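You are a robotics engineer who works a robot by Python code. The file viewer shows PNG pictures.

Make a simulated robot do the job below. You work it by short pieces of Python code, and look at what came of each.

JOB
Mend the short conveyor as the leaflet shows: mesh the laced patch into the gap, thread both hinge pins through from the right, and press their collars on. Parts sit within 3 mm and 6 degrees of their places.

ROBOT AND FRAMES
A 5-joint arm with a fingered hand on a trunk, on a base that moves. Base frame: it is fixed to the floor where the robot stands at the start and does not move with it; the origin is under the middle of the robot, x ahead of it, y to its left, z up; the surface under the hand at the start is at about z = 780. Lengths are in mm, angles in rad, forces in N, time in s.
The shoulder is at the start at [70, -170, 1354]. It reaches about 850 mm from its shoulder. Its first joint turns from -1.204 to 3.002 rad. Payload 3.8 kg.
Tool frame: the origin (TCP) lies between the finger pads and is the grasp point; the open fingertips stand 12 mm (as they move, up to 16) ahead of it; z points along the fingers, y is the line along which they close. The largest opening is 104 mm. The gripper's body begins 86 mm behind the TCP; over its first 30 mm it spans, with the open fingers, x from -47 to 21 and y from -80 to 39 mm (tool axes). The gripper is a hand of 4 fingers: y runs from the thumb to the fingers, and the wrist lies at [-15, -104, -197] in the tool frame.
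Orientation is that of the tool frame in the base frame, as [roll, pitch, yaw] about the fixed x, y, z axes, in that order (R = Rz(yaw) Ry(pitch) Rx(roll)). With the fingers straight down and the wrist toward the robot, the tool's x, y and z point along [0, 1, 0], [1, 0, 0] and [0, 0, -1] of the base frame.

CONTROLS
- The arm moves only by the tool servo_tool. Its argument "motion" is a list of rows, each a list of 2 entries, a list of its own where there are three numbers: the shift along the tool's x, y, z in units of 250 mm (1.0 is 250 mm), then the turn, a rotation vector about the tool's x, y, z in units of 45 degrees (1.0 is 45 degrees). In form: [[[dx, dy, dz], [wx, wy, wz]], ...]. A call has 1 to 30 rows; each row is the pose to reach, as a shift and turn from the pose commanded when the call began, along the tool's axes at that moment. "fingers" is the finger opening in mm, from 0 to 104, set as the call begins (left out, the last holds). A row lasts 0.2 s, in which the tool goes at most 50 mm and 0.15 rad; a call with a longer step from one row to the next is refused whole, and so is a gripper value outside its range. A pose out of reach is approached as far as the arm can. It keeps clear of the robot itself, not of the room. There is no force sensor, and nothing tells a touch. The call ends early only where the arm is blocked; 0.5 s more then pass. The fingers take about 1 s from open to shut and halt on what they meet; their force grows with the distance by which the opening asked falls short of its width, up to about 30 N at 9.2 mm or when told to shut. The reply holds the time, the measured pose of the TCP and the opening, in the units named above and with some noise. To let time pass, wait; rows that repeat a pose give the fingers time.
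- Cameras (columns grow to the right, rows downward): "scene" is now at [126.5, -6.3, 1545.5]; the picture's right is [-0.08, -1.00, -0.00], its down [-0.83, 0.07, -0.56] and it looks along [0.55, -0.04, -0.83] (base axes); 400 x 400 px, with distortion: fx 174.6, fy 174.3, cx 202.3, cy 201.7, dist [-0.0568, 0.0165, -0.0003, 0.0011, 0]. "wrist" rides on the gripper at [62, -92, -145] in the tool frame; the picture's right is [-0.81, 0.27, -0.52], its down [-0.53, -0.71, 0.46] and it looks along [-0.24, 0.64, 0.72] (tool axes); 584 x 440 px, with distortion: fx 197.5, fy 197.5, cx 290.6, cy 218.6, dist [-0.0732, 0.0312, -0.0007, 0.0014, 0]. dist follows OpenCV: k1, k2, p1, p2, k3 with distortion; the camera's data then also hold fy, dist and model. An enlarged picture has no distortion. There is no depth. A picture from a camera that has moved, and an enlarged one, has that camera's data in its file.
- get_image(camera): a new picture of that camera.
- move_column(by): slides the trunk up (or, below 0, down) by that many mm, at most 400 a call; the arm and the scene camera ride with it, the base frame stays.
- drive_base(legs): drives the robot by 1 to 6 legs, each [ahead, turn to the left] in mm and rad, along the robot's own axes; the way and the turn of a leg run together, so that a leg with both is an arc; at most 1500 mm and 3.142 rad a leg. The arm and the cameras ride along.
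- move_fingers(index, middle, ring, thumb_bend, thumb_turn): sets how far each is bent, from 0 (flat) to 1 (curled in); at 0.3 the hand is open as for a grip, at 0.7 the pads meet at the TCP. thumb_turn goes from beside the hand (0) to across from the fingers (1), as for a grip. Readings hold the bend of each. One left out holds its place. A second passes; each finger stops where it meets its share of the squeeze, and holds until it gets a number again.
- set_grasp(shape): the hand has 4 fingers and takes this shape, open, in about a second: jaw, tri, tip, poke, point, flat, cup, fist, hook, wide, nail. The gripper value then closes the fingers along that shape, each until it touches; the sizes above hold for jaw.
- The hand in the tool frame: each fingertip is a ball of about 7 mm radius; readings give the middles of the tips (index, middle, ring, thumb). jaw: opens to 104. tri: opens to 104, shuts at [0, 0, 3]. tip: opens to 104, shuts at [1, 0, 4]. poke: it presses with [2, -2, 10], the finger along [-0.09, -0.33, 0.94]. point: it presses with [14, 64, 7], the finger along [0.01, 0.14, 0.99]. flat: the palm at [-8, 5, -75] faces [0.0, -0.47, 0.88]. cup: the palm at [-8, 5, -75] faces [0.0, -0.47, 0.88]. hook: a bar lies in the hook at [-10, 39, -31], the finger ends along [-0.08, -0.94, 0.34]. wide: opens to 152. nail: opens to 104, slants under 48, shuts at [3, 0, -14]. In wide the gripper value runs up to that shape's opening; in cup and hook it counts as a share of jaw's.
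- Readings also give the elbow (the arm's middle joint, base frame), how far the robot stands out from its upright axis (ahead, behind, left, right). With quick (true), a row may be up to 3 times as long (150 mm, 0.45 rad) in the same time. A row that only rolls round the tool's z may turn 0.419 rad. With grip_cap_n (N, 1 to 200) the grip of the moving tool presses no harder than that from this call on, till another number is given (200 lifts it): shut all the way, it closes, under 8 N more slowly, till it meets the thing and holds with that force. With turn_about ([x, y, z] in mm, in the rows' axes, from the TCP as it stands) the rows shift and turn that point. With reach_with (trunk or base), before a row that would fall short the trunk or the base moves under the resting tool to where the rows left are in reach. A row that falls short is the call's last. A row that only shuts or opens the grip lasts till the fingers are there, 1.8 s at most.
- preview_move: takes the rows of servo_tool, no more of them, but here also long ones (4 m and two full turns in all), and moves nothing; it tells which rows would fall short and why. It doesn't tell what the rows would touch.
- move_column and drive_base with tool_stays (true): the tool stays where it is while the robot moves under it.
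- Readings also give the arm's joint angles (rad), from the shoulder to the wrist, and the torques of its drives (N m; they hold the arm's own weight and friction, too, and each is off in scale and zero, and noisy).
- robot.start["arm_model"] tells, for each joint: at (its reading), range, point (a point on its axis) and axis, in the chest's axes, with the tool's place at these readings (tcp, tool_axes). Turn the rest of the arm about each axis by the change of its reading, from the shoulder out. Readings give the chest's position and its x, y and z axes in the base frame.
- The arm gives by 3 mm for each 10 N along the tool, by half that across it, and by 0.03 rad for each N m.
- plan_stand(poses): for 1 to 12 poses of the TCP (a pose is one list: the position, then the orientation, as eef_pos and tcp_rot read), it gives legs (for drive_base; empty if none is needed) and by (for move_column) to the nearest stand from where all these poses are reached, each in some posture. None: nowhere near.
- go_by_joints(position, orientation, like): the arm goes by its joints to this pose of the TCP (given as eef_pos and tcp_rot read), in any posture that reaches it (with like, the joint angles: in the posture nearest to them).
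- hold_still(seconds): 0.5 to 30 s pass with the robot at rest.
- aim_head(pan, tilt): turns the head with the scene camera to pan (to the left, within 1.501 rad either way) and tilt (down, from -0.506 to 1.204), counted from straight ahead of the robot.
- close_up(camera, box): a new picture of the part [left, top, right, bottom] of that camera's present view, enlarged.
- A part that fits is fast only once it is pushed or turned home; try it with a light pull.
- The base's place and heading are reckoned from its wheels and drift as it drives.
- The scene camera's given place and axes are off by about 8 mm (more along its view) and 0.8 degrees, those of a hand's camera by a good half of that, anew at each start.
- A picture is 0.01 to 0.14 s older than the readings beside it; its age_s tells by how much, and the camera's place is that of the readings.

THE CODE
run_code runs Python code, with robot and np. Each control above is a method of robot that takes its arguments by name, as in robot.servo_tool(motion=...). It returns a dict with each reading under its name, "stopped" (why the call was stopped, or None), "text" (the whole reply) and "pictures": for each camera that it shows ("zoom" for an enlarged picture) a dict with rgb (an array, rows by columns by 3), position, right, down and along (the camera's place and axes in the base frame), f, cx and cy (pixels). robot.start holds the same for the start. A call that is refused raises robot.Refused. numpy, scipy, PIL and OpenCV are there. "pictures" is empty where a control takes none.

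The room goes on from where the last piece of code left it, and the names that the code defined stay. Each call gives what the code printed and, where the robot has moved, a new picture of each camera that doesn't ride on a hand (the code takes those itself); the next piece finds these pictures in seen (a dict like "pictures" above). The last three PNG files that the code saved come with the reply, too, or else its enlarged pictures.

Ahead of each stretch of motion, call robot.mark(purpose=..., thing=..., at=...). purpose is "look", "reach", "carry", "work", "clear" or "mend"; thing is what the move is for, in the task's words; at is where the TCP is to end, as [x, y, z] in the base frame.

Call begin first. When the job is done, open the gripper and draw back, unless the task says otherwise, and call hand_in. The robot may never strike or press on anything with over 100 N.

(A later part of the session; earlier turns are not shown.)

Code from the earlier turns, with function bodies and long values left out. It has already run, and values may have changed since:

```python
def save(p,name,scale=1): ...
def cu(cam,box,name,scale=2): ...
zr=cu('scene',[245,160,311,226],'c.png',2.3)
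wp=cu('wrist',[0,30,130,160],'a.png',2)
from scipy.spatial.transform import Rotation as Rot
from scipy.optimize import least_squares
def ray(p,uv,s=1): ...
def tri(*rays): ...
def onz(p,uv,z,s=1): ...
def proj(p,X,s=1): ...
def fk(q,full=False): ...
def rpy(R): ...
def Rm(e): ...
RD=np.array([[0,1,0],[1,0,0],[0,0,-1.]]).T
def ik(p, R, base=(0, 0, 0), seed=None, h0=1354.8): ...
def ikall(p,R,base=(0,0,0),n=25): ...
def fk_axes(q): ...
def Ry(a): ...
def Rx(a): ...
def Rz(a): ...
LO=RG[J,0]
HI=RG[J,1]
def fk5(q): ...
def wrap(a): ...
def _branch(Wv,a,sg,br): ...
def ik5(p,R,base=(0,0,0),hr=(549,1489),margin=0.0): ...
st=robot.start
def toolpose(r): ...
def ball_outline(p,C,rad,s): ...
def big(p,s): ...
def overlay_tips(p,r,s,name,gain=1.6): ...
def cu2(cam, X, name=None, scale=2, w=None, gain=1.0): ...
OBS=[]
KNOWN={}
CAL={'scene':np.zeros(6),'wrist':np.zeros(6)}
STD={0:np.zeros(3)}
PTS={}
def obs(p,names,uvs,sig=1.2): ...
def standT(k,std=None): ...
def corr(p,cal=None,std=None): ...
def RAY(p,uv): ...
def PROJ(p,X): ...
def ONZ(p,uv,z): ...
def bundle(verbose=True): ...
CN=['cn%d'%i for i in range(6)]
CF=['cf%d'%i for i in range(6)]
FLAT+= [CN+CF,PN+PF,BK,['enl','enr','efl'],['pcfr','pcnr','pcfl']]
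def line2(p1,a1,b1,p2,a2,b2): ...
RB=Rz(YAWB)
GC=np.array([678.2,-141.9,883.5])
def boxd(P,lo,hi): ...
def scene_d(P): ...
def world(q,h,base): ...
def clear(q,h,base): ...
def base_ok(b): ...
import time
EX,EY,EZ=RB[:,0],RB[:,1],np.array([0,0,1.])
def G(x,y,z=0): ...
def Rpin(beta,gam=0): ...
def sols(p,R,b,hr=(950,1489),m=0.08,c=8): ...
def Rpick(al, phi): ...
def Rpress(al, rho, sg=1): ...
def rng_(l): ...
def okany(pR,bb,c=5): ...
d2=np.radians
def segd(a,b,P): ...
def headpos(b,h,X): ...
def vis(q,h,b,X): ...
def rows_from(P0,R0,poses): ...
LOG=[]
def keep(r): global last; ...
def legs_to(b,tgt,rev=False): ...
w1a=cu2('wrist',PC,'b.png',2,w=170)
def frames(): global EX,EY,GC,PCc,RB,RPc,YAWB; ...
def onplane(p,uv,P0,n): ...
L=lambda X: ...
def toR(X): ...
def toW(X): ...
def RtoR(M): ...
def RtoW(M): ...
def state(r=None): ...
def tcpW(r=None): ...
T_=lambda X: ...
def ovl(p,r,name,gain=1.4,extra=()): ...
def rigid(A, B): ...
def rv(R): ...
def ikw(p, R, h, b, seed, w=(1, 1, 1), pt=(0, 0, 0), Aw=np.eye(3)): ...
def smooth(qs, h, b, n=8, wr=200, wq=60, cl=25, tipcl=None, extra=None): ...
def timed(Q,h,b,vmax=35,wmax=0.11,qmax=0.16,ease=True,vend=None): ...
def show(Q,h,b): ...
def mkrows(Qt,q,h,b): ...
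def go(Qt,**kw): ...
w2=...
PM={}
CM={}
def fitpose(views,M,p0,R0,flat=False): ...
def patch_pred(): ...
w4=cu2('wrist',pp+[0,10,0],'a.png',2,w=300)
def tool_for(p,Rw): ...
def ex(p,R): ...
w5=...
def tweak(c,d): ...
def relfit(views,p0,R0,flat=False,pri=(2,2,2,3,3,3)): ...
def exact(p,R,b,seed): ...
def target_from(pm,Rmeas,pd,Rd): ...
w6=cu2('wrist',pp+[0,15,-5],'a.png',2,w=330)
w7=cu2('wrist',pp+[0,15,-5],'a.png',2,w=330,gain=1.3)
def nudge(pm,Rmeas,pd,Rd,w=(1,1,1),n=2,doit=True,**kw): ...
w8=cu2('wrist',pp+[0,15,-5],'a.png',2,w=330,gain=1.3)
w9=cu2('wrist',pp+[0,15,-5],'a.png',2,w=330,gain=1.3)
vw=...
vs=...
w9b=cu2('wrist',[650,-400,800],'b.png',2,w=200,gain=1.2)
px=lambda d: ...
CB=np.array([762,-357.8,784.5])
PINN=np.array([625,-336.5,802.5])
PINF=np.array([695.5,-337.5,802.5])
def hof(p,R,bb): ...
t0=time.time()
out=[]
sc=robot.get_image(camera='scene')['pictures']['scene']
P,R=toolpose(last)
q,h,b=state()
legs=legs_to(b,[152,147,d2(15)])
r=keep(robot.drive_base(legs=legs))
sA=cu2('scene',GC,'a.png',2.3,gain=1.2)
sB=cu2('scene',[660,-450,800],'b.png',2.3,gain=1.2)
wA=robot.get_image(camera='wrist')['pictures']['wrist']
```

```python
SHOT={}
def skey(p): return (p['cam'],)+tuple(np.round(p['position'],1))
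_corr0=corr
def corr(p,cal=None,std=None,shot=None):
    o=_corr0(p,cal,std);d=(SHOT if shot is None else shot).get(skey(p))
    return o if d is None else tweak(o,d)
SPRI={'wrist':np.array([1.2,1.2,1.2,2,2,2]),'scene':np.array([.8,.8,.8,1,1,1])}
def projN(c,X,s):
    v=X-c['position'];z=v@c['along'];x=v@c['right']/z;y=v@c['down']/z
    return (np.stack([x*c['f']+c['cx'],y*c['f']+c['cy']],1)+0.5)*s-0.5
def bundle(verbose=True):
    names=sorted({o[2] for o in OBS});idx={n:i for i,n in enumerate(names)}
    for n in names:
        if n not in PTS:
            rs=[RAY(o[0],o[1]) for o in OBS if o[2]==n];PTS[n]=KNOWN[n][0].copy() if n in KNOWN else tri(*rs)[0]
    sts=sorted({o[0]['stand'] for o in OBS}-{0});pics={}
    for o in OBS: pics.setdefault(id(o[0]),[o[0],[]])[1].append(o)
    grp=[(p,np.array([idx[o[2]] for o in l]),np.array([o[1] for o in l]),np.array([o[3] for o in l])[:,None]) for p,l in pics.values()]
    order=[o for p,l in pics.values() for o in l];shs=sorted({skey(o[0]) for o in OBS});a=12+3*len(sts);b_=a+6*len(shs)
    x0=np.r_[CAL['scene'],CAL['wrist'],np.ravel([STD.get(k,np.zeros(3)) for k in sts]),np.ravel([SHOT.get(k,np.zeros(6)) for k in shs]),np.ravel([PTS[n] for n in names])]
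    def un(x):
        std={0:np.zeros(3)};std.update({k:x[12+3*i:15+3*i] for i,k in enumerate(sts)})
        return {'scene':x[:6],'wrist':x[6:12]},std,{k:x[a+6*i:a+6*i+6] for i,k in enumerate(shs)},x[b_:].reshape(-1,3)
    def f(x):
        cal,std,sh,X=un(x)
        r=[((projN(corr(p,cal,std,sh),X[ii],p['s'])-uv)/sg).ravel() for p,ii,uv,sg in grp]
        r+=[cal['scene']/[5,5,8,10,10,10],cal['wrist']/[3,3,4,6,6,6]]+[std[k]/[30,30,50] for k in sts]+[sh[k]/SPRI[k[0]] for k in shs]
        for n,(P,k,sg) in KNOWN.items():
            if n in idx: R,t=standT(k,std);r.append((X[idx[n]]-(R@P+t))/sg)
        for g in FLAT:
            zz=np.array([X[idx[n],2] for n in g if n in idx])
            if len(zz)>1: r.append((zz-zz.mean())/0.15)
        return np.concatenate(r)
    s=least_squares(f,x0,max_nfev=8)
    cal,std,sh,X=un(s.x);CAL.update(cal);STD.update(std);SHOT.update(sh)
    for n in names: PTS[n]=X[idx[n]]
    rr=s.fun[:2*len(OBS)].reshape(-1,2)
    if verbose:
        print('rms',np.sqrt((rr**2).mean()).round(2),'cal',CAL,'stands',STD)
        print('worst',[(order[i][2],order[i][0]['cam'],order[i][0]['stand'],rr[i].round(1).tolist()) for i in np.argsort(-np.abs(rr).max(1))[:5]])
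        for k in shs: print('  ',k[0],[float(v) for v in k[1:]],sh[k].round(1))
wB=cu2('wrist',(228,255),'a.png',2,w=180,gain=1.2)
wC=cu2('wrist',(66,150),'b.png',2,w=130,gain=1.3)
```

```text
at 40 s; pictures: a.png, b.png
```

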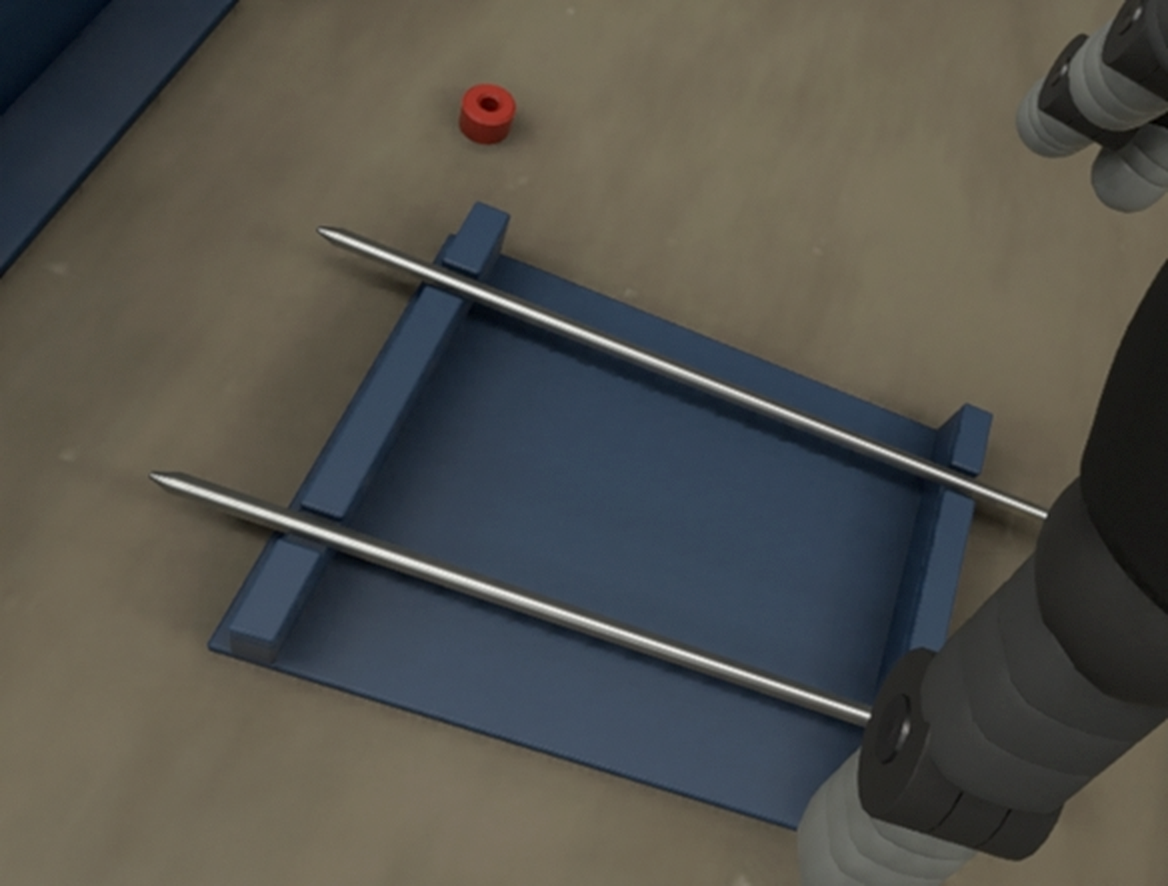

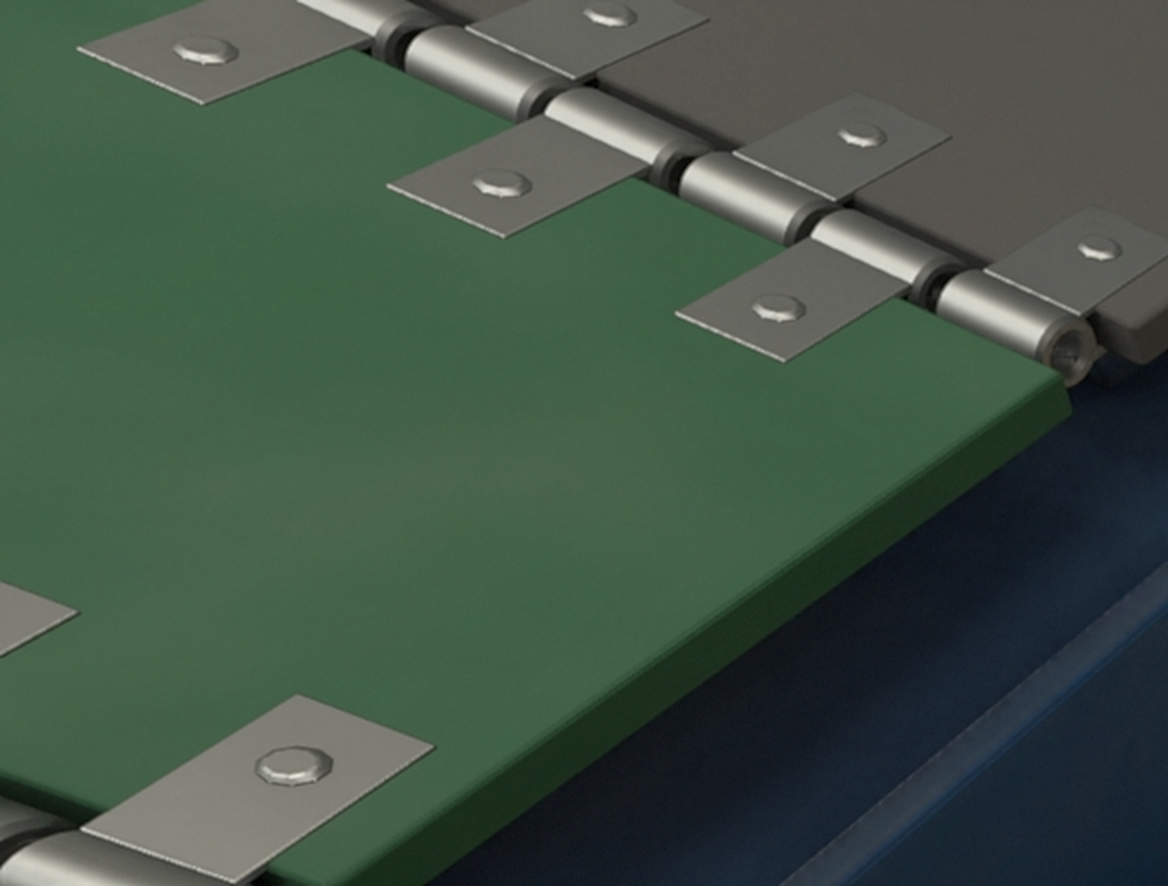

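```python
QF=['qf%d'%i for i in range(6)];QN=['qn%d'%i for i in range(6)]
obs(sA,CN+CF+QF+QN+['colB','tipF'],[(435,820),(516,758),(595,698),(672,640),(746,584),(818,530),(196,495),(273,443),(350,393),(423,344),(495,298),(565,252),(215,586),(295,532),(372,480),(447,428),(520,378),(592,330),(407,717),(486,658),(563,602),(638,546),(711,493),(782,441),(804,239),(880,329)])
obs(sB,['tipF','tipN','colB','qn5','cn5','cn4','qn4'],[(250,597),(372,697),(174,507),(151,709),(188,798),(115,853),(81,761)])
obs(wB,['tipF','tipN','colB'],[(318,230),(151,476),(488,103)],1.5)
obs(wC,['qf3','qf4','qf5','cf3','cf4','cf5','qn5'],[(205,49),(502,182),(779,307),(610,13),(862,135),(1099,248),(294,764)],3)
for p,d in (vw,vs):
    for n,uv in d.items(): obs(p,n.replace('p','q'),uv,1.5)
obs(w9b,['tipF','tipN','colB','headF','qn4','qn5','cn5'],[(417,313),(388,665),(448,113),(1033,724),(87,279),(263,395),(108,657)],2)
obs(sB,'headF',(611,337),2);obs(zr,'headF',(686,372),2)
FLAT[0]=CN+CF+QF+QN
t0=time.time();bundle();print(time.time()-t0);frames()
for n in ['tipF','tipN','headF','colB','colA']: print(n,PTS[n])
print('head N',ONZ(sB,(733,421),PTS['tipN'][2]),'head F end',ONZ(sB,(634,322),PTS['tipN'][2]))
print([((PTS[n]-GC)@RB-PM[n.replace('q','p')]).round(1) for n in QF+QN])
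print(state())
```

```text
rms 0.35 cal {'scene': array([-1.11, -2.93,  8.5 ,  4.68, -0.37,  3.72]), 'wrist': array([-2.78,  3.65,  1.87,  5.85, -0.47, -1.31])} stands {0: array([0., 0., 0.]), 1: array([  7.49,  -6.64, -17.96]), 2: array([ 21.31,  -0.54, -10.07])}
worst [('tipF', 'scene', 1, [0.7, 1.7]), ('pcnr', 'scene', 0, [-0.5, -1.4]), ('colA', 'scene', 0, [-1.2, -0.1]), ('bnl', 'scene', 0, [0.7, 1.2]), ('pcnr', 'scene', 1, [1.2, -0.3])]
   scene [126.5, -6.3, 1545.5] [ 0.1 -0.5 -0.5 -0.3 -0.3  0.1]
   scene [167.8, 308.9, 1478.7] [ 0.3  0.2  0.5  0.4  0.1 -0.3]
   scene [168.3, 308.7, 1545.6] [-0.2  0.   0.1 -0.1  0.1  0.4]
   scene [221.0, 88.9, 1549.4] [ 0.1  0.2 -0.2  0.1 -0.2 -0.2]
   wrist [315.3, -198.2, 1173.7] [-0.1  0.8  0.1 -0.2 -0.3 -0.4]
   wrist [426.8, 287.2, 1173.5] [-0.9  0.3 -0.2  1.3  1.3  0.1]
   wrist [447.0, 252.1, 983.4] [-0.3 -0.5 -0.3  0.1  0.6 -0.6]
   wrist [514.9, -409.7, 1120.8] [-0.2 -0.4  0.4 -0.6 -0.8  1.6]
   wrist [574.1, -103.1, 1052.8] [ 0.9 -0.4 -0.8 -1.  -0.8 -0.4]
7.619660139083862
gap [ 672.83 -142.98  887.99] -1.781623821011168 pitch 31.972066266847236 rows [155.42 -15.67  -0.01]
patch [553.51 200.51 808.03] -1.7027645986267408 pitch 31.988004121389885 rows [83.83 15.99 -0.  ]
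tipF [ 692.09 -338.9   806.68]
tipN [ 622.25 -337.26  806.09]
headF [ 686.68 -555.38  805.47]
colB [ 756.5  -357.44  794.76]
colA [688.07 227.18 792.94]
head N [ 615.86 -552.75  806.09] head F end [ 684.2  -568.67  806.09]
[array([-0.7, -0.2, -0. ]), array([-0.5, -0.1, -0. ]), array([-0.6,  0.3, -0. ]), array([-0.3,  0.5, -0. ]), array([-0.1,  0.8, -0. ]), array([-0.1,  0.9, -0. ]), array([ 0.3, -0.5,  0. ]), array([ 0.4, -0.3, -0. ]), array([ 0.4,  0.1, -0. ]), array([ 0.8,  0.3, -0. ]), array([ 0.6,  0.4, -0. ]), array([0.6, 0.6, 0. ])]
(array([-0.94,  1.61,  1.  ,  0.44,  1.94]), np.float64(1356.6), array([140.56, 135.41,   0.2 ]))
at 40 s; pictures: none, as the robot has not moved
```

```python
for i in range(6):
    PM['pf%d'%i]=np.array([41.93,8+32*(2.5-i),5]);PM['pn%d'%i]=np.array([-41.93,-8+32*(2.5-i),5])
    CM['cf%d'%i]=np.array([77.75,-7.9+32*(2.5-i),5]);CM['cn%d'%i]=np.array([-77.75,7.9+32*(2.5-i),5])
HX=59.85;TZ=780
zpin=806.2
pinN=(np.array([622.25,-337.3,zpin]),np.array([615.9,-552.8,zpin]));pinF=(np.array([692.1,-338.9,zpin]),np.array([686.2,-555.0,zpin]))
for a,c in (pinN,pinF): print(np.linalg.norm(a-c),np.degrees(np.arctan2(-(a-c)[0],(a-c)[1])))
q,h,b=state()
for nm,p in (('pickN',pinN[0]-135*EY),('pickF',pinF[0]-135*EY),('N0',G(-HX,-240)),('N.5',G(-HX,-180)),('N1',G(-HX,-122)),('F0',G(HX,-240)),('F.5',G(HX,-180)),('F1',G(HX,-122))):
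    s=''
    for be in range(-10,36,5):
        a=hof(p,Rpin(d2(be)),b);s+='%4d:%5s'%(be,'%d'%a[1] if a else '-')
    print('%6s'%nm,s)
print([(ph,[round(hh) for qq,hh in sols(PTS['colB']-[0,0,6],Rpick(d2(-45),d2(ph)),b,c=0)]) for ph in range(-75,31,15)])
```

```text
215.59353538545625 -1.6878095351275093
216.1805264125333 -1.5639108873093608
 pickN  -10:    -  -5: 1189   0: 1194   5: 1201  10: 1210  15: 1224  20: 1240  25: 1257  30: 1270  35: 1276
 pickF  -10:    -  -5: 1108   0: 1114   5: 1119  10: 1124  15: 1131  20: 1141  25: 1156  30: 1175  35: 1193
    N0  -10:    -  -5: 1327   0: 1329   5: 1337  10: 1352  15: 1376  20: 1408  25: 1438  30:    -  35:    -
   N.5  -10:    -  -5: 1333   0: 1333   5: 1339  10: 1357  15: 1391  20: 1441  25:    -  30:    -  35:    -
    N1  -10:    -  -5: 1327   0: 1322   5: 1324  10: 1342  15: 1393  20:    -  25:    -  30:    -  35:    -
    F0  -10:    -  -5: 1228   0: 1224   5: 1220  10: 1216  15: 1216  20: 1222  25: 1239  30: 1271  35: 1314
   F.5  -10:    -  -5: 1254   0: 1244   5: 1235  10: 1227  15: 1223  20: 1226  25: 1247  30: 1301  35:    -
    F1  -10:    -  -5:    -   0: 1252   5: 1236  10: 1222  15: 1212  20: 1209  25: 1225  30: 1323  35:    -
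[(-75, [1117, 1260]), (-60, []), (-45, [1077]), (-30, [1028]), (-15, []), (0, []), (15, []), (30, [])]
at 40 s; pictures: none, as the robot has not moved
```

```python
def Rpin_on(d,beta):
    yaw=np.arctan2(-d[0],d[1]);return Rz(yaw)@Ry(-beta)@RD
GRIP=135.0;PT_=np.array([0,0,2.5])
def pickpose(pin,beta):
    d=(pin[0]-pin[1])/np.linalg.norm(pin[0]-pin[1]);R=Rpin_on(d,beta);return pin[0]-GRIP*d-R@PT_,R
pk=pickpose(pinN,d2(8));q,h,b=state();qp,hp=exact(*pk,b,q);print(qp,hp)
Q=smooth([q,qp],h,b,n=3);Qt=timed(Q,h,b);show(Qt,h,b)
robot.mark(purpose='reach',thing='first hinge pin',at=list(map(float,toR(pk[0]))))
r=go(Qt,fingers=30,grip_cap_n=15)
if r:
    r=keep(robot.move_column(by=float(hp+20-state()[1])));print(r['bend'],r['fingertips'])
    P,R=tcpW();line=[pinN[0]+(pinN[1]-pinN[0])*t for t in np.linspace(0,1,9)]
    w10=cu2('wrist',P+R@[30,0,15],'a.png',2,w=260);ovl(w10,last,'a.png',1.3,line+[PTS['tipF'],PTS['colB']])
    s10=cu2('scene',P+[0,20,-15],'b.png',2.3);ovl(s10,last,'b.png',1.3,line+[PTS['tipF'],PTS['colB']])
```

```text
[-0.78  1.47  1.04  0.37  1.63] 1209.0842670296847
[ 615.8 -471.1  967. ] z [ 0.04  0.07 -1.  ] y [ 0.99 -0.12  0.03] q [-0.9   1.58  1.02  0.42  1.87] clear [215. 310. 312.]
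[ 616.8 -471.7  961.1] z [ 0.1   0.03 -1.  ] y [ 0.99 -0.07  0.09] q [-0.84  1.52  1.04  0.38  1.74] clear [210. 300. 309.]
[ 617.6 -472.1  957.8] z [ 0.13  0.01 -0.99] y [ 0.99 -0.04  0.13] q [-0.8   1.48  1.04  0.37  1.66] clear [206. 294. 307.]
[ 617.9 -472.2  956.2] z [ 0.14 -0.   -0.99] y [ 0.99 -0.03  0.14] q [-0.78  1.47  1.04  0.37  1.63] clear [203. 291. 306.]
stopped None t 41.7 eef [599.9, -471.5, 955.5] [3.005, 0.003, 1.548] gap 33.9 q [-0.784, 1.47, 0.0, 1.044, 0.0, 0.363, 1.63] base [116.0, 133.2, 0.212] chest [117.0, 131.3, 1356.6]
joint error [-2.1  1.8  3.1 -5.4  0.4] mrad; model tcp [ 617.62 -472.4   955.95] read [ 617.46 -472.02  955.5 ] aim [ 617.93 -472.23  956.19]
stopped None t 43.7 eef [600.1, -471.3, 829.8] [3.006, 0.004, 1.546] gap 29.7 q [-0.785, 1.471, 0.0, 1.044, 0.0, 0.363, 1.632] base [116.0, 133.2, 0.212] chest [118.6, 132.6, 1230.8]
[0.58, 0.58, 0.95, 0.59, 1.0] [[7.0, 22.2, 3.9], [-8.7, 22.0, 3.8], [-25.3, -7.2, -54.9], [0.2, -23.1, 2.6]]
at 44 s; pictures: scene, a.png, b.png
```

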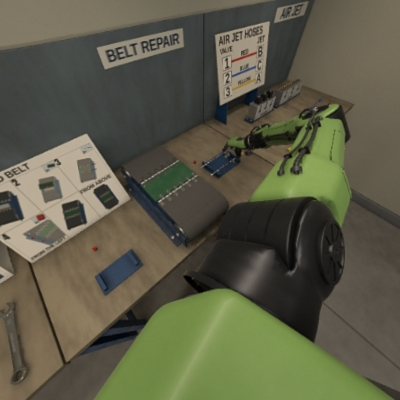

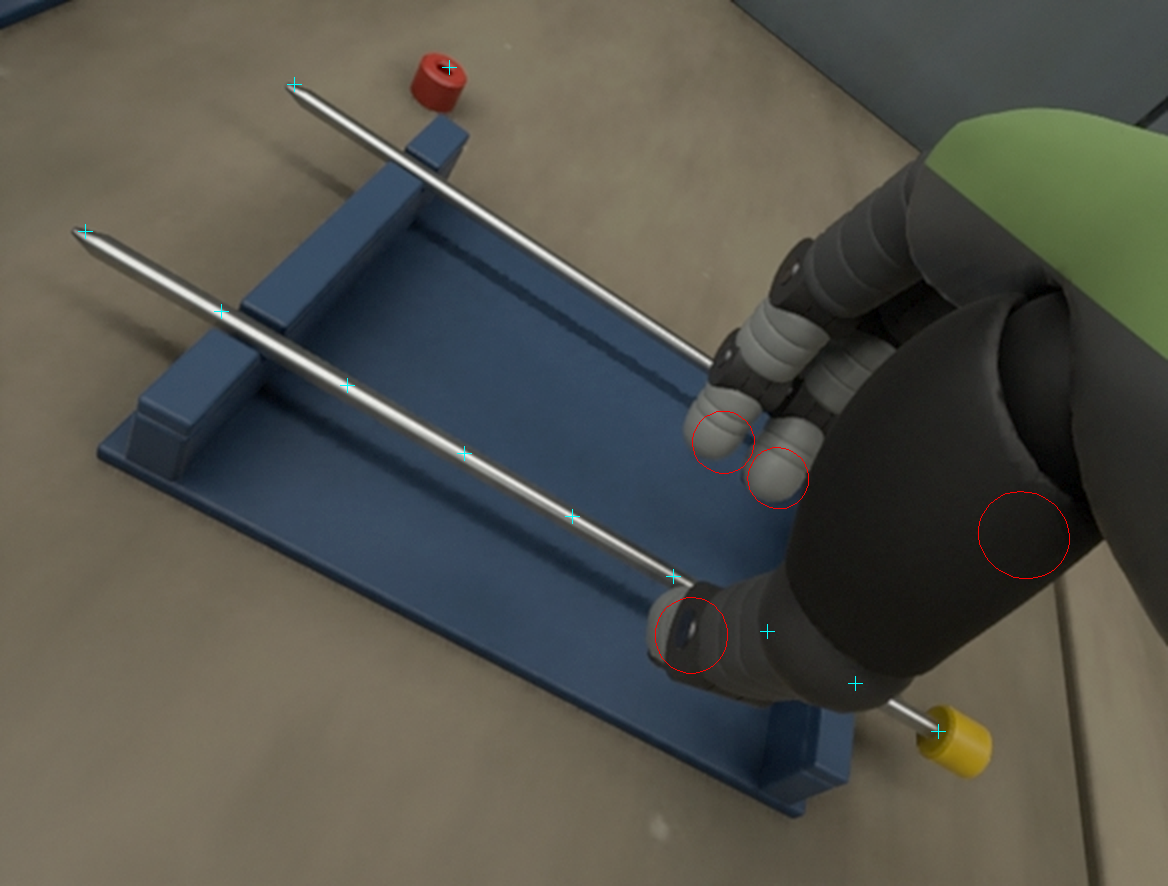

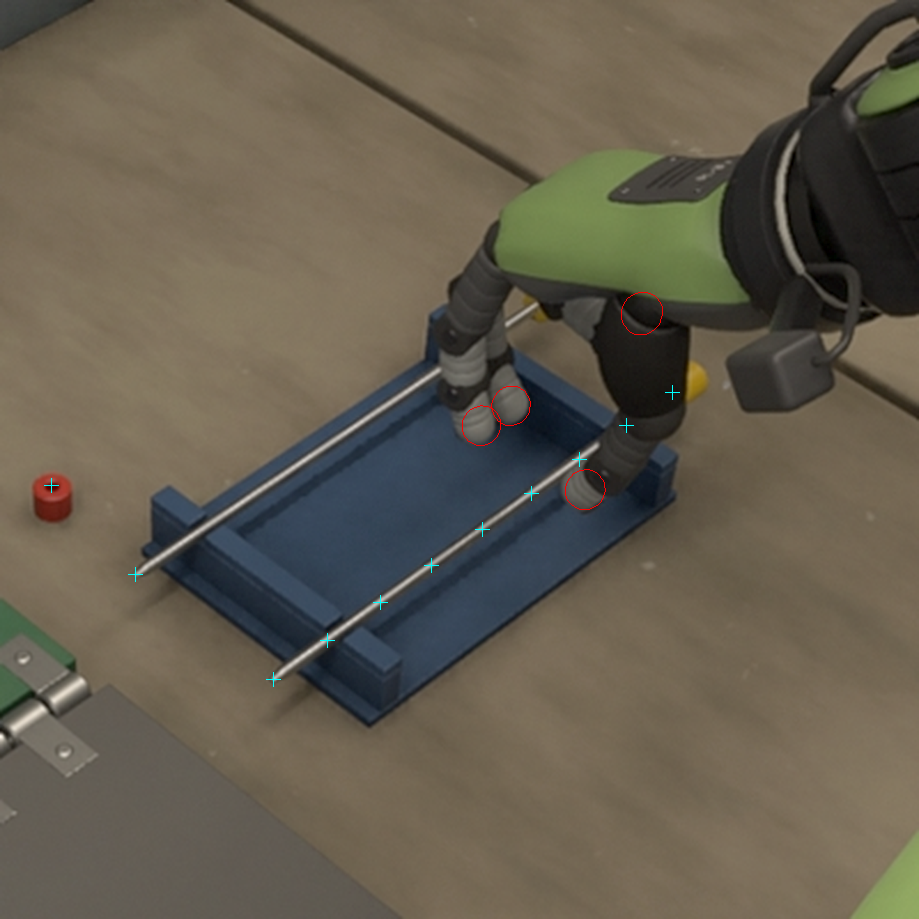

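```python
obs(w10,['tipF','tipN','colB','headN'],[(288,85),(74,231),(443,67),(938,733)],2)
obs(s10,['tipF','tipN','colB','qn5','cn5'],[(136,574),(274,680),(52,486),(24,657),(65,751)])
obs(sB,'headN',(733,421),2)
bundle(False)
pinN=(PTS['tipN'],PTS['headN']);print(pinN,SHOT[skey(w10)],SHOT[skey(s10)])
P,R=tcpW();pk=pickpose(pinN,d2(8))
for a,c in (((714,430),(476,425)),((776,474),(508,404))):
    X,e=tri(RAY(w10,a),RAY(s10,c));print('tip in tool',(X-P)@R,e,'rel. to aim',(X-pk[0])@pk[1])
print('tcp - aim',P-pk[0],np.degrees(rv(R@pk[1].T)))
```

```text
(array([ 622.  , -337.14,  806.35]), array([ 613.55, -549.46,  810.35])) [ 0.64 -0.71  0.05 -0.16 -0.68 -0.39] [-0.02  0.25 -0.1  -0.06 -0.01  0.04]
tip in tool [ 9.95 22.77  2.12] [0.22, 0.22] rel. to aim [ 10.31  26.93 -15.78]
tip in tool [-8.96 23.64  4.44] [0.27, 0.27] rel. to aim [ -8.6   27.89 -13.52]
tcp - aim [ 1.68  0.18 18.44] [-0.22  0.24  0.28]
at 44 s; pictures: none, as the robot has not moved
```

```python
OBS[:]=[o for o in OBS if o[2]!='headN']
hn=(ONZ(w10,(938,733),806.3)+ONZ(sB,(733,421),806.3))/2;print(hn,ONZ(w10,(938,733),806.3))
pinN=(np.r_[PTS['tipN'][:2],806.3],hn);pk=pickpose(pinN,d2(8));print('tcp - aim',P-pk[0])
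r=keep(robot.move_column(by=float(pk[0][2]-P[2])))
r=keep(robot.servo_tool(motion=[[[0,0,0],[0,0,0]]],fingers=0,grip_cap_n=15));print(r['bend'],r['fingertips'])
P,R=tcpW();line=[pinN[0]+(pinN[1]-pinN[0])*t for t in np.linspace(0,1,9)]
w11=cu2('wrist',P+R@[30,0,0],'a.png',2,w=280);ovl(w11,last,'a.png',1.3,line)
s11=cu2('scene',P+[0,20,0],'b.png',2.3);ovl(s11,last,'b.png',1.3,line)
```

```text
[ 616.03 -553.07  806.3 ] [ 616.45 -553.58  806.3 ]
tcp - aim [ 0.04  0.26 21.02]
stopped None t 44.7 eef [600.4, -471.1, 808.8] [3.003, 0.002, 1.547] gap 29.7 q [-0.784, 1.468, 0.0, 1.044, 0.0, 0.361, 1.63] base [116.0, 133.2, 0.212] chest [117.9, 132.4, 1210.3]
stopped None t 46.8 eef [600.6, -468.8, 810.2] [3.006, 0.002, 1.547] gap 0.3 q [-0.785, 1.471, 0.0, 1.049, 0.0, 0.356, 1.634] base [116.0, 133.2, 0.212] chest [118.2, 131.9, 1210.3]
[0.7, 0.7, 1.0, 0.68, 1.0] [[9.1, 6.1, 3.3], [-7.7, 4.9, 4.3], [-24.6, -5.4, -62.6], [0.2, -9.1, 2.0]]
at 47 s; pictures: scene, a.png, b.png
```

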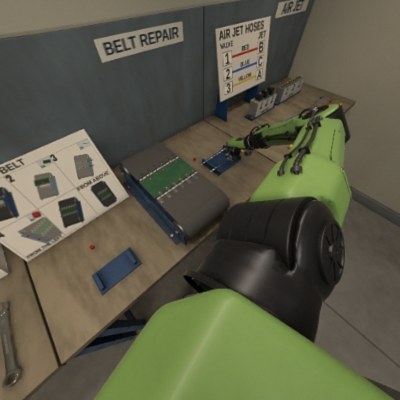

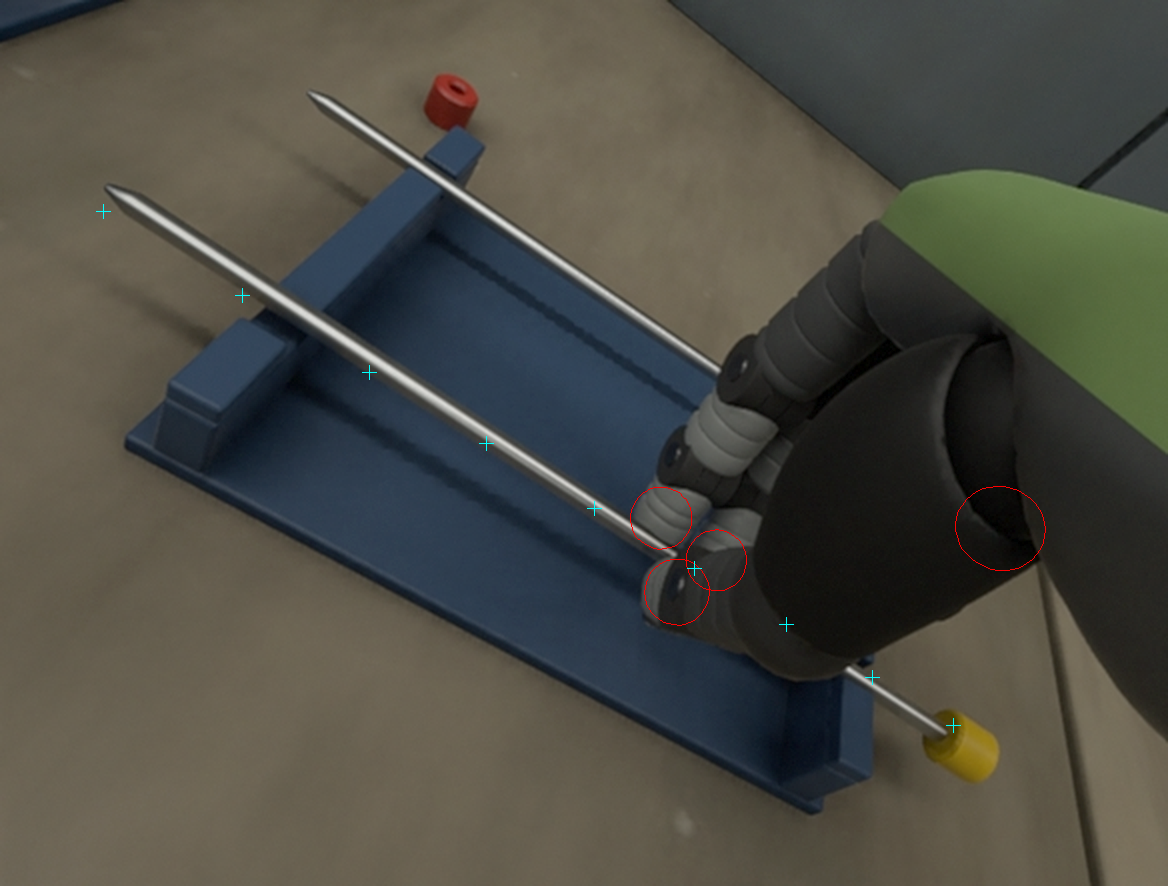

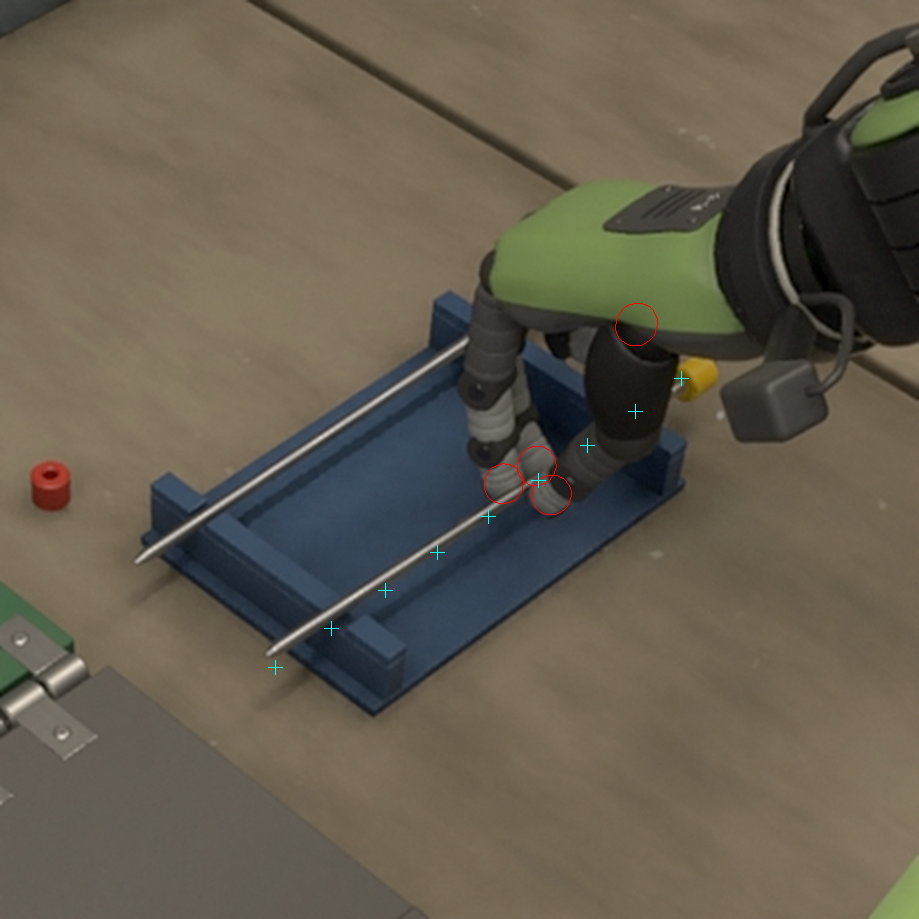

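```python
robot.mark(purpose='carry',thing='first hinge pin',at=list(map(float,toR(G(-HX,-238)))))
r=keep(robot.move_column(by=float(1347-state()[1])));print(r['bend'],r['fingertips'])
P,R=tcpW()
w12=cu2('wrist',P+R@[32,0,0],'a.png',2,w=290,gain=1.3)
s12=cu2('scene',P+[0,30,0],'b.png',2.3,w=72,gain=1.3)
```

```text
stopped None t 49.0 eef [601.3, -470.6, 945.3] [3.005, 0.0, 1.549] gap 0.3 q [-0.785, 1.471, 0.0, 1.047, 0.0, 0.361, 1.634] base [116.0, 133.2, 0.212] chest [118.1, 132.1, 1347.7]
[0.7, 0.7, 1.0, 0.68, 1.0] [[9.1, 6.1, 3.3], [-6.1, 4.7, 3.8], [-24.3, -3.7, -65.5], [2.4, -8.4, 3.2]]
at 49 s; pictures: scene, a.png, b.png
```

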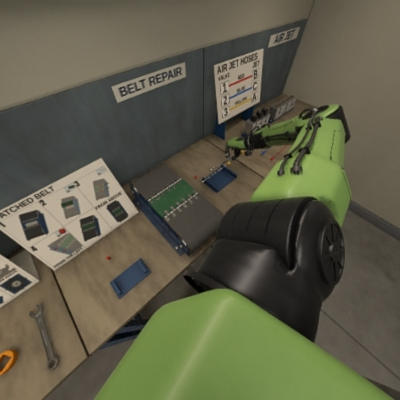

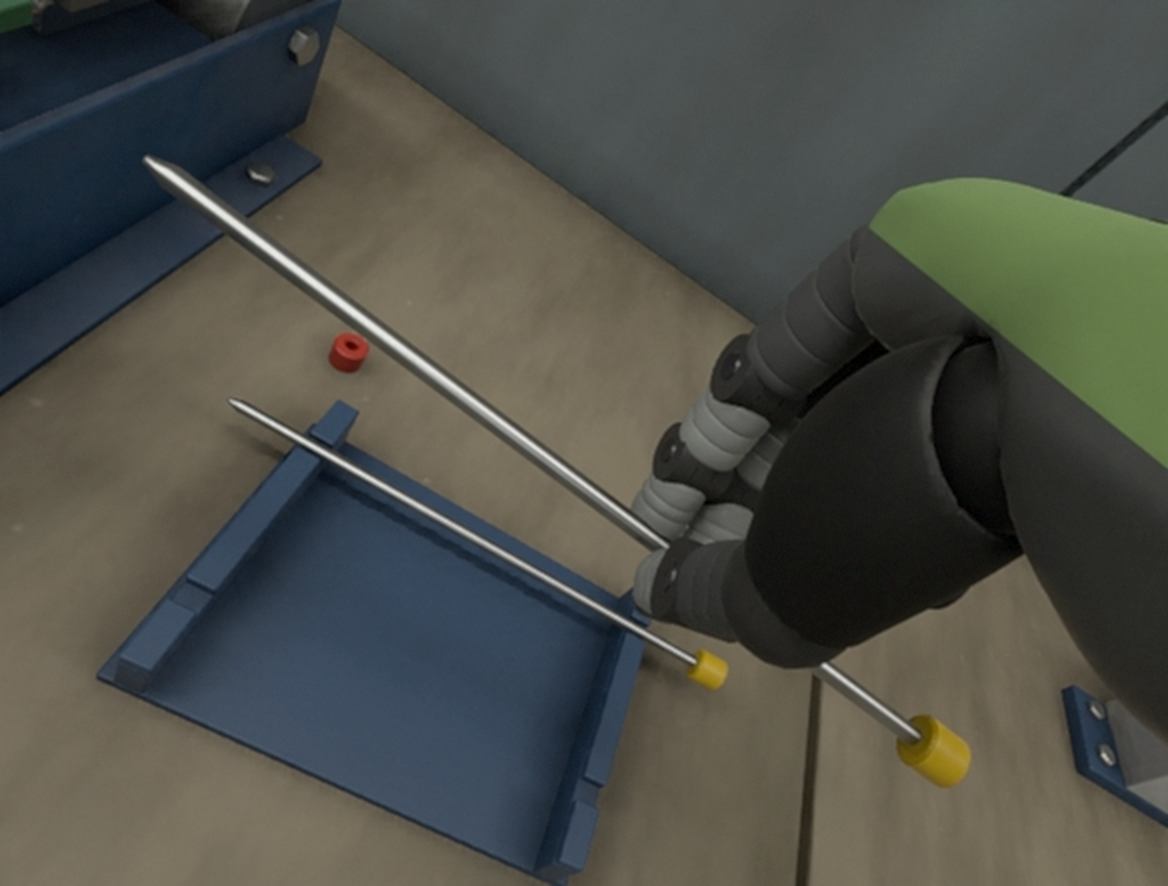

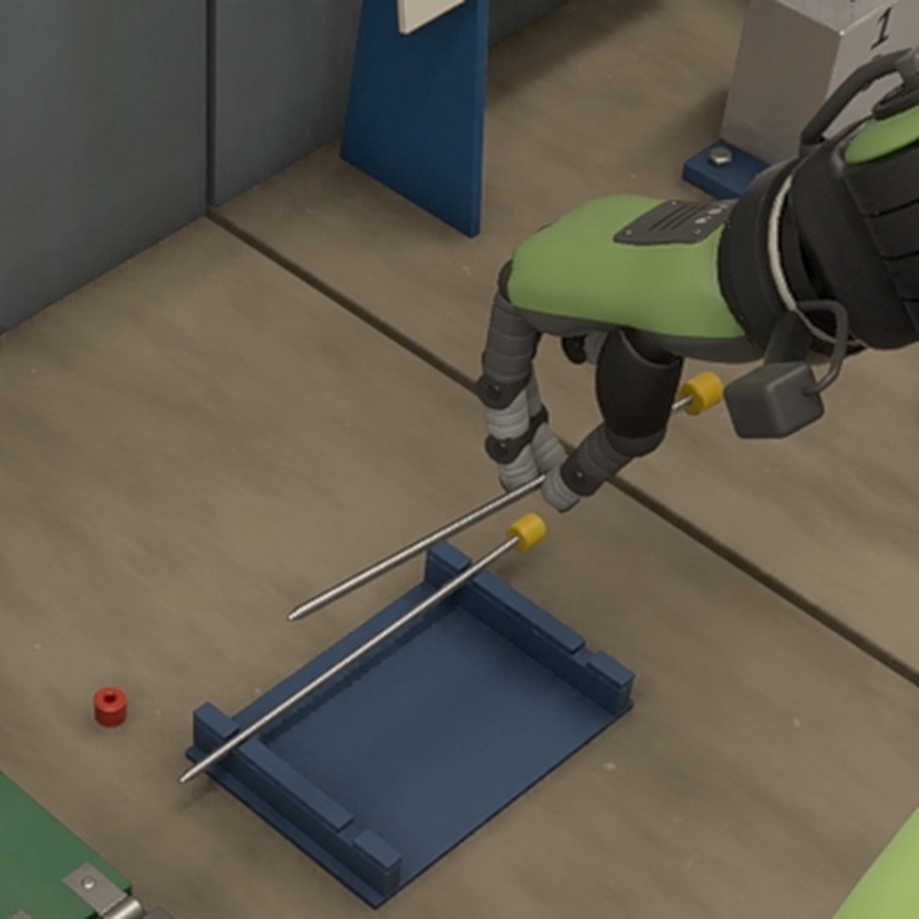

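```python
byt={}
for l in [st]+LOG: byt[len(byt)]=l
def camtool(p):
    best=min(byt.values(),key=lambda l:np.linalg.norm(np.array(l['eef_pos'])+Rm(l['tcp_rot'])@[62,-92,-145]-p['position']));P,R=toolpose(best)
    A=np.array([p['right'],p['down'],p['along']]).T;return (p['position']-P)@R,R.T@A
ct=[camtool(p) for p in (wp,w1a,w2,w4,w5,w6,w7,w8,w9,wB,w10,w11,w12)]
MP=np.mean([c[0] for c in ct],0);MA=Rot.from_matrix([c[1] for c in ct]).mean().as_matrix()
print(MP,np.std([c[0] for c in ct],0),np.std([rv(c[1]@MA.T)*1000 for c in ct],0))
MPc=MP+MA@CAL['wrist'][:3];MAc=MA@Rot.from_rotvec(CAL['wrist'][3:]/1000).as_matrix()
def tool_of(c):
    A=np.array([c['right'],c['down'],c['along']]).T;R=A@MAc.T;return c['position']-R@MPc,R
def static(n):
    if n in CM: return GC+RB@CM[n]
    if n[0]=='q': return GC+RB@PM['p'+n[1:]]
    return PTS[n]
PL=216.0
def pinfit(views,tip0,d0,grip=True,pri={'wrist':(1.5,1.5,1.5,2,2,2),'scene':(1.2,1.2,1.2,1.2,1.2,1.2)}):
    cs=[(corr(p),p['s'],d,p['cam']) for p,d in views];e1=np.cross(d0,[0,0,1]);e1/=np.linalg.norm(e1);e2=np.cross(e1,d0)
    def un(x): d=d0+(x[3]*e1+x[4]*e2)/100;return tip0+x[:3],d/np.linalg.norm(d)
    def f(x):
        t,d=un(x);r=[];g=grip
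        for k,(c,s,ob,cam) in enumerate(cs):
            dd=x[5+6*k:11+6*k];c2=tweak(c,dd);r.append(dd/np.array(pri[cam]))
            for n,uv in ob.items():
                if n=='line':
                    a,b_=proj(c2,t,s),proj(c2,t-150*d,s);nn=np.array([a[1]-b_[1],b_[0]-a[0]]);nn/=np.linalg.norm(nn);r.append((np.array(uv)-a)@nn/1.2)
                else: r.append((proj(c2,t if n=='tip' else t-PL*d if n=='head' else static(n),s)-uv)/(2.5 if n=='head' else 1.3))
            if cam=='wrist' and g:
                Pt,Rt=tool_of(c2);r.append(np.cross(Pt+Rt@[0,-0.5,3]-t,d)/2.0);g=False
        return np.concatenate(r)
    s=least_squares(f,np.zeros(5+6*len(cs)));sd=np.sqrt(np.diag(np.linalg.pinv(s.jac.T@s.jac)));t,d=un(s.x)
    k=[c[3] for c in cs].index('wrist');Pt,Rt=tool_of(tweak(cs[k][0],s.x[5+6*k:11+6*k]))
    dl=d@RB
    print('rms %.2f'%np.sqrt((s.fun**2).mean()),'tip in gap frame',(t-GC)@RB,'yaw,pitch deg',np.degrees([-dl[0],dl[2]]),'sd',sd[:3],sd[3:5]*.573,'| in tool: tip',(t-Pt)@Rt,'dir',(d@Rt*100).round(1),'| shifts',s.x[5:].round(1))
    return t,d,Pt,Rt
v12=[(w12,dict(tip=(146,159),head=(918,738),tipF=(230,401),colB=(351,345),headF=(695,661))),(s12,dict(tip=(289,617),head=(691,400),tipF=(181,779),colB=(110,697),headF=(516,538),qn5=(88,883)))]
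t,d,Pt,Rt=pinfit(v12,P+R@[135,0,0],R[:,0]);pinfit(v12,P+R@[135,0,0],R[:,0],grip=False);print(Pt-P)
```

```text
[  62.3   -91.51 -145.2 ] [0.86 0.62 0.74] [1.48 1.88 1.6 ]
rms 0.41 tip in gap frame [ -37.28 -192.99   65.48] yaw,pitch deg [-3.7   4.14] sd [0.59 0.41 0.68] [0.26 0.28] | in tool: tip [136.3    7.89  -5.85] dir [99.6  7.1 -6.1] | shifts [-0.8  0.3  1.4  0.5 -0.3 -1.1 -0.4  0.3 -0.   0.1  0.3  0.2]
rms 0.41 tip in gap frame [ -37.29 -192.99   65.49] yaw,pitch deg [-3.71  4.13] sd [0.59 0.41 0.68] [0.26 0.28] | in tool: tip [136.29   7.86  -5.89] dir [99.6  7.1 -6. ] | shifts [-0.7  0.3  1.4  0.4 -0.2 -1.1 -0.4  0.3  0.   0.1  0.3  0.2]
[-1.26  0.44  0.95]
at 49 s; pictures: none, as the robot has not moved
```

```python
tipT=(t-Pt)@Rt;dirT=d@Rt
def ikpin(tip,dw,h,b,seed,tT=None,dT=None):
    tT=tipT if tT is None else tT;dT=dirT if dT is None else dT
    def f(q):
        p,R=world(q,h,b)[:2];return np.r_[p+R@tT-tip,300*(R@dT-dw),(q-seed)*0.02]
    s=least_squares(f,np.clip(seed,LO+.03,HI-.03),bounds=(LO+.02,HI-.02));p,R=world(s.x,h,b)[:2]
    return s.x,np.linalg.norm(s.fun[:6]),np.degrees(np.arctan2(R[:,2]@EX,-R[2,2]))
q,h,b=state()
for hh in (1330,1347,1365,1385,1405):
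    s='';sd=np.array([-0.7,1.2,1.2,0.1,1.4])
    for y in (-104,-80,-50,-20,12):
        sd,e,be=ikpin(G(-HX,y),EY,hh,b,sd);s+=' | e %.1f beta %5.1f'%(e,be)
    print(hh,s,sd)
```

```text
1330  | e 0.0 beta  -4.5 | e 2.7 beta  -4.0 | e 3.7 beta  -1.9 | e 1.4 beta  -0.2 | e 0.0 beta  -4.8 [-1.06  1.83  1.75 -0.31  1.93]
1347  | e 0.0 beta   7.7 | e 0.0 beta   6.7 | e 0.0 beta   6.9 | e 0.0 beta   8.4 | e 0.0 beta  10.4 [-0.7   1.24  1.77 -0.38  1.3 ]
1365  | e 0.0 beta  12.2 | e 0.0 beta  11.3 | e 0.0 beta  11.0 | e 0.0 beta  11.5 | e 0.0 beta  12.6 [-0.63  1.11  1.71 -0.34  1.16]
1385  | e 0.0 beta  15.7 | e 0.0 beta  14.6 | e 0.0 beta  13.9 | e 0.0 beta  13.9 | e 0.0 beta  14.3 [-0.57  1.    1.65 -0.29  1.05]
1405  | e 0.0 beta  18.7 | e 0.0 beta  17.2 | e 0.0 beta  16.2 | e 0.0 beta  15.7 | e 0.0 beta  15.6 [-0.52  0.92  1.57 -0.24  0.95]
at 49 s; pictures: none, as the robot has not moved
```

```python
sd=np.array([-0.7,1.2,1.2,0.1,1.4])
qa=ikpin(G(-HX,-128,3),EY,h,b,sd)[0];qb=ikpin(G(-HX,-104.5),EY,h,b,qa)[0]
Q=smooth([q,qa],h,b,n=3);Q=np.vstack([Q,qb]);Qt=timed(Q,h,b,vmax=22)
for x in Qt: p,R=world(x,h,b)[:2];print((p+R@tipT-GC)@RB,x,np.round(clear(x,h,b)))
r=go(Qt)
def marks_gap(): return [static(n) for n in QF+QN+CN+CF]
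def pinshots(x):
    P,R=tcpW();tp=P+R@tipT;hd=tp-PL*(R@dirT)
    w=cu2('wrist',(tp+G(x,-80))/2,'a.png',2,w=150,gain=1.25)
    s=cu2('scene',tp-50*EY,'b.png',2.3,gain=1.25)
    print('expect wrist tip',PROJ(w,tp).round(),'scene tip',PROJ(s,tp).round(),'scene head',PROJ(s,hd).round())
    for p in (w,s): print({n:PROJ(p,static(n)).round().astype(int).tolist() for n in QF+QN+CN+CF if (PROJ(p,static(n))>0).all() and (PROJ(p,static(n))<np.array(p['rgb'].shape[1::-1])*p['s']).all()})
    return w,s
if r: w13,s13=pinshots(-HX)
```

```text
[ -38.56 -185.2    57.8 ] [-0.78  1.46  1.08  0.33  1.61] [187. 273. 306.]
[ -43.92 -169.86   42.26] [-0.77  1.43  1.14  0.27  1.56] [174. 252. 304.]
[ -49.65 -154.22   27.09] [-0.77  1.4   1.2   0.21  1.51] [161. 231. 302.]
[ -56.73 -138.55   11.2 ] [-0.75  1.36  1.26  0.14  1.44] [147. 210. 298.]
[ -59.18 -121.36    1.89] [-0.75  1.34  1.32  0.08  1.41] [137. 191. 297.]
[ -59.68 -110.02    0.15] [-0.76  1.35  1.36  0.04  1.42] [130. 183. 297.]
[ -59.85 -104.5    -0.  ] [-0.77  1.36  1.38  0.02  1.42] [125. 180. 298.]
stopped None t 50.9 eef [589.5, -381.3, 890.7] [3.008, 0.069, 1.615] gap 0.3 q [-0.77, 1.365, 0.0, 1.384, 0.0, 0.021, 1.431] base [116.0, 133.2, 0.212] chest [117.9, 131.4, 1344.4]
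joint error [-3.7 10.  -0.8  5.4  8.1] mrad; model tcp [ 608.34 -382.79  889.53] read [ 608.28 -381.71  890.7 ] aim [ 606.92 -382.16  890.65]
expect wrist tip [557. 547.] scene tip [396. 590.] scene head [821. 274.]
{'qf5': [906, 138], 'qn4': [257, 119], 'qn5': [553, 353], 'cn5': [38, 315], 'cf4': [954, 36], 'cf5': [1118, 185]}
{'qf4': [62, 513], 'qf5': [134, 464], 'qn1': [25, 797], 'qn2': [104, 740], 'qn3': [181, 684], 'qn4': [255, 630], 'qn5': [327, 578], 'cn1': [55, 898], 'cn2': [136, 838], 'cn3': [214, 779], 'cn4': [290, 722], 'cn5': [363, 667], 'cf4': [35, 431], 'cf5': [106, 385]}
at 51 s; pictures: scene, a.png, b.png
```

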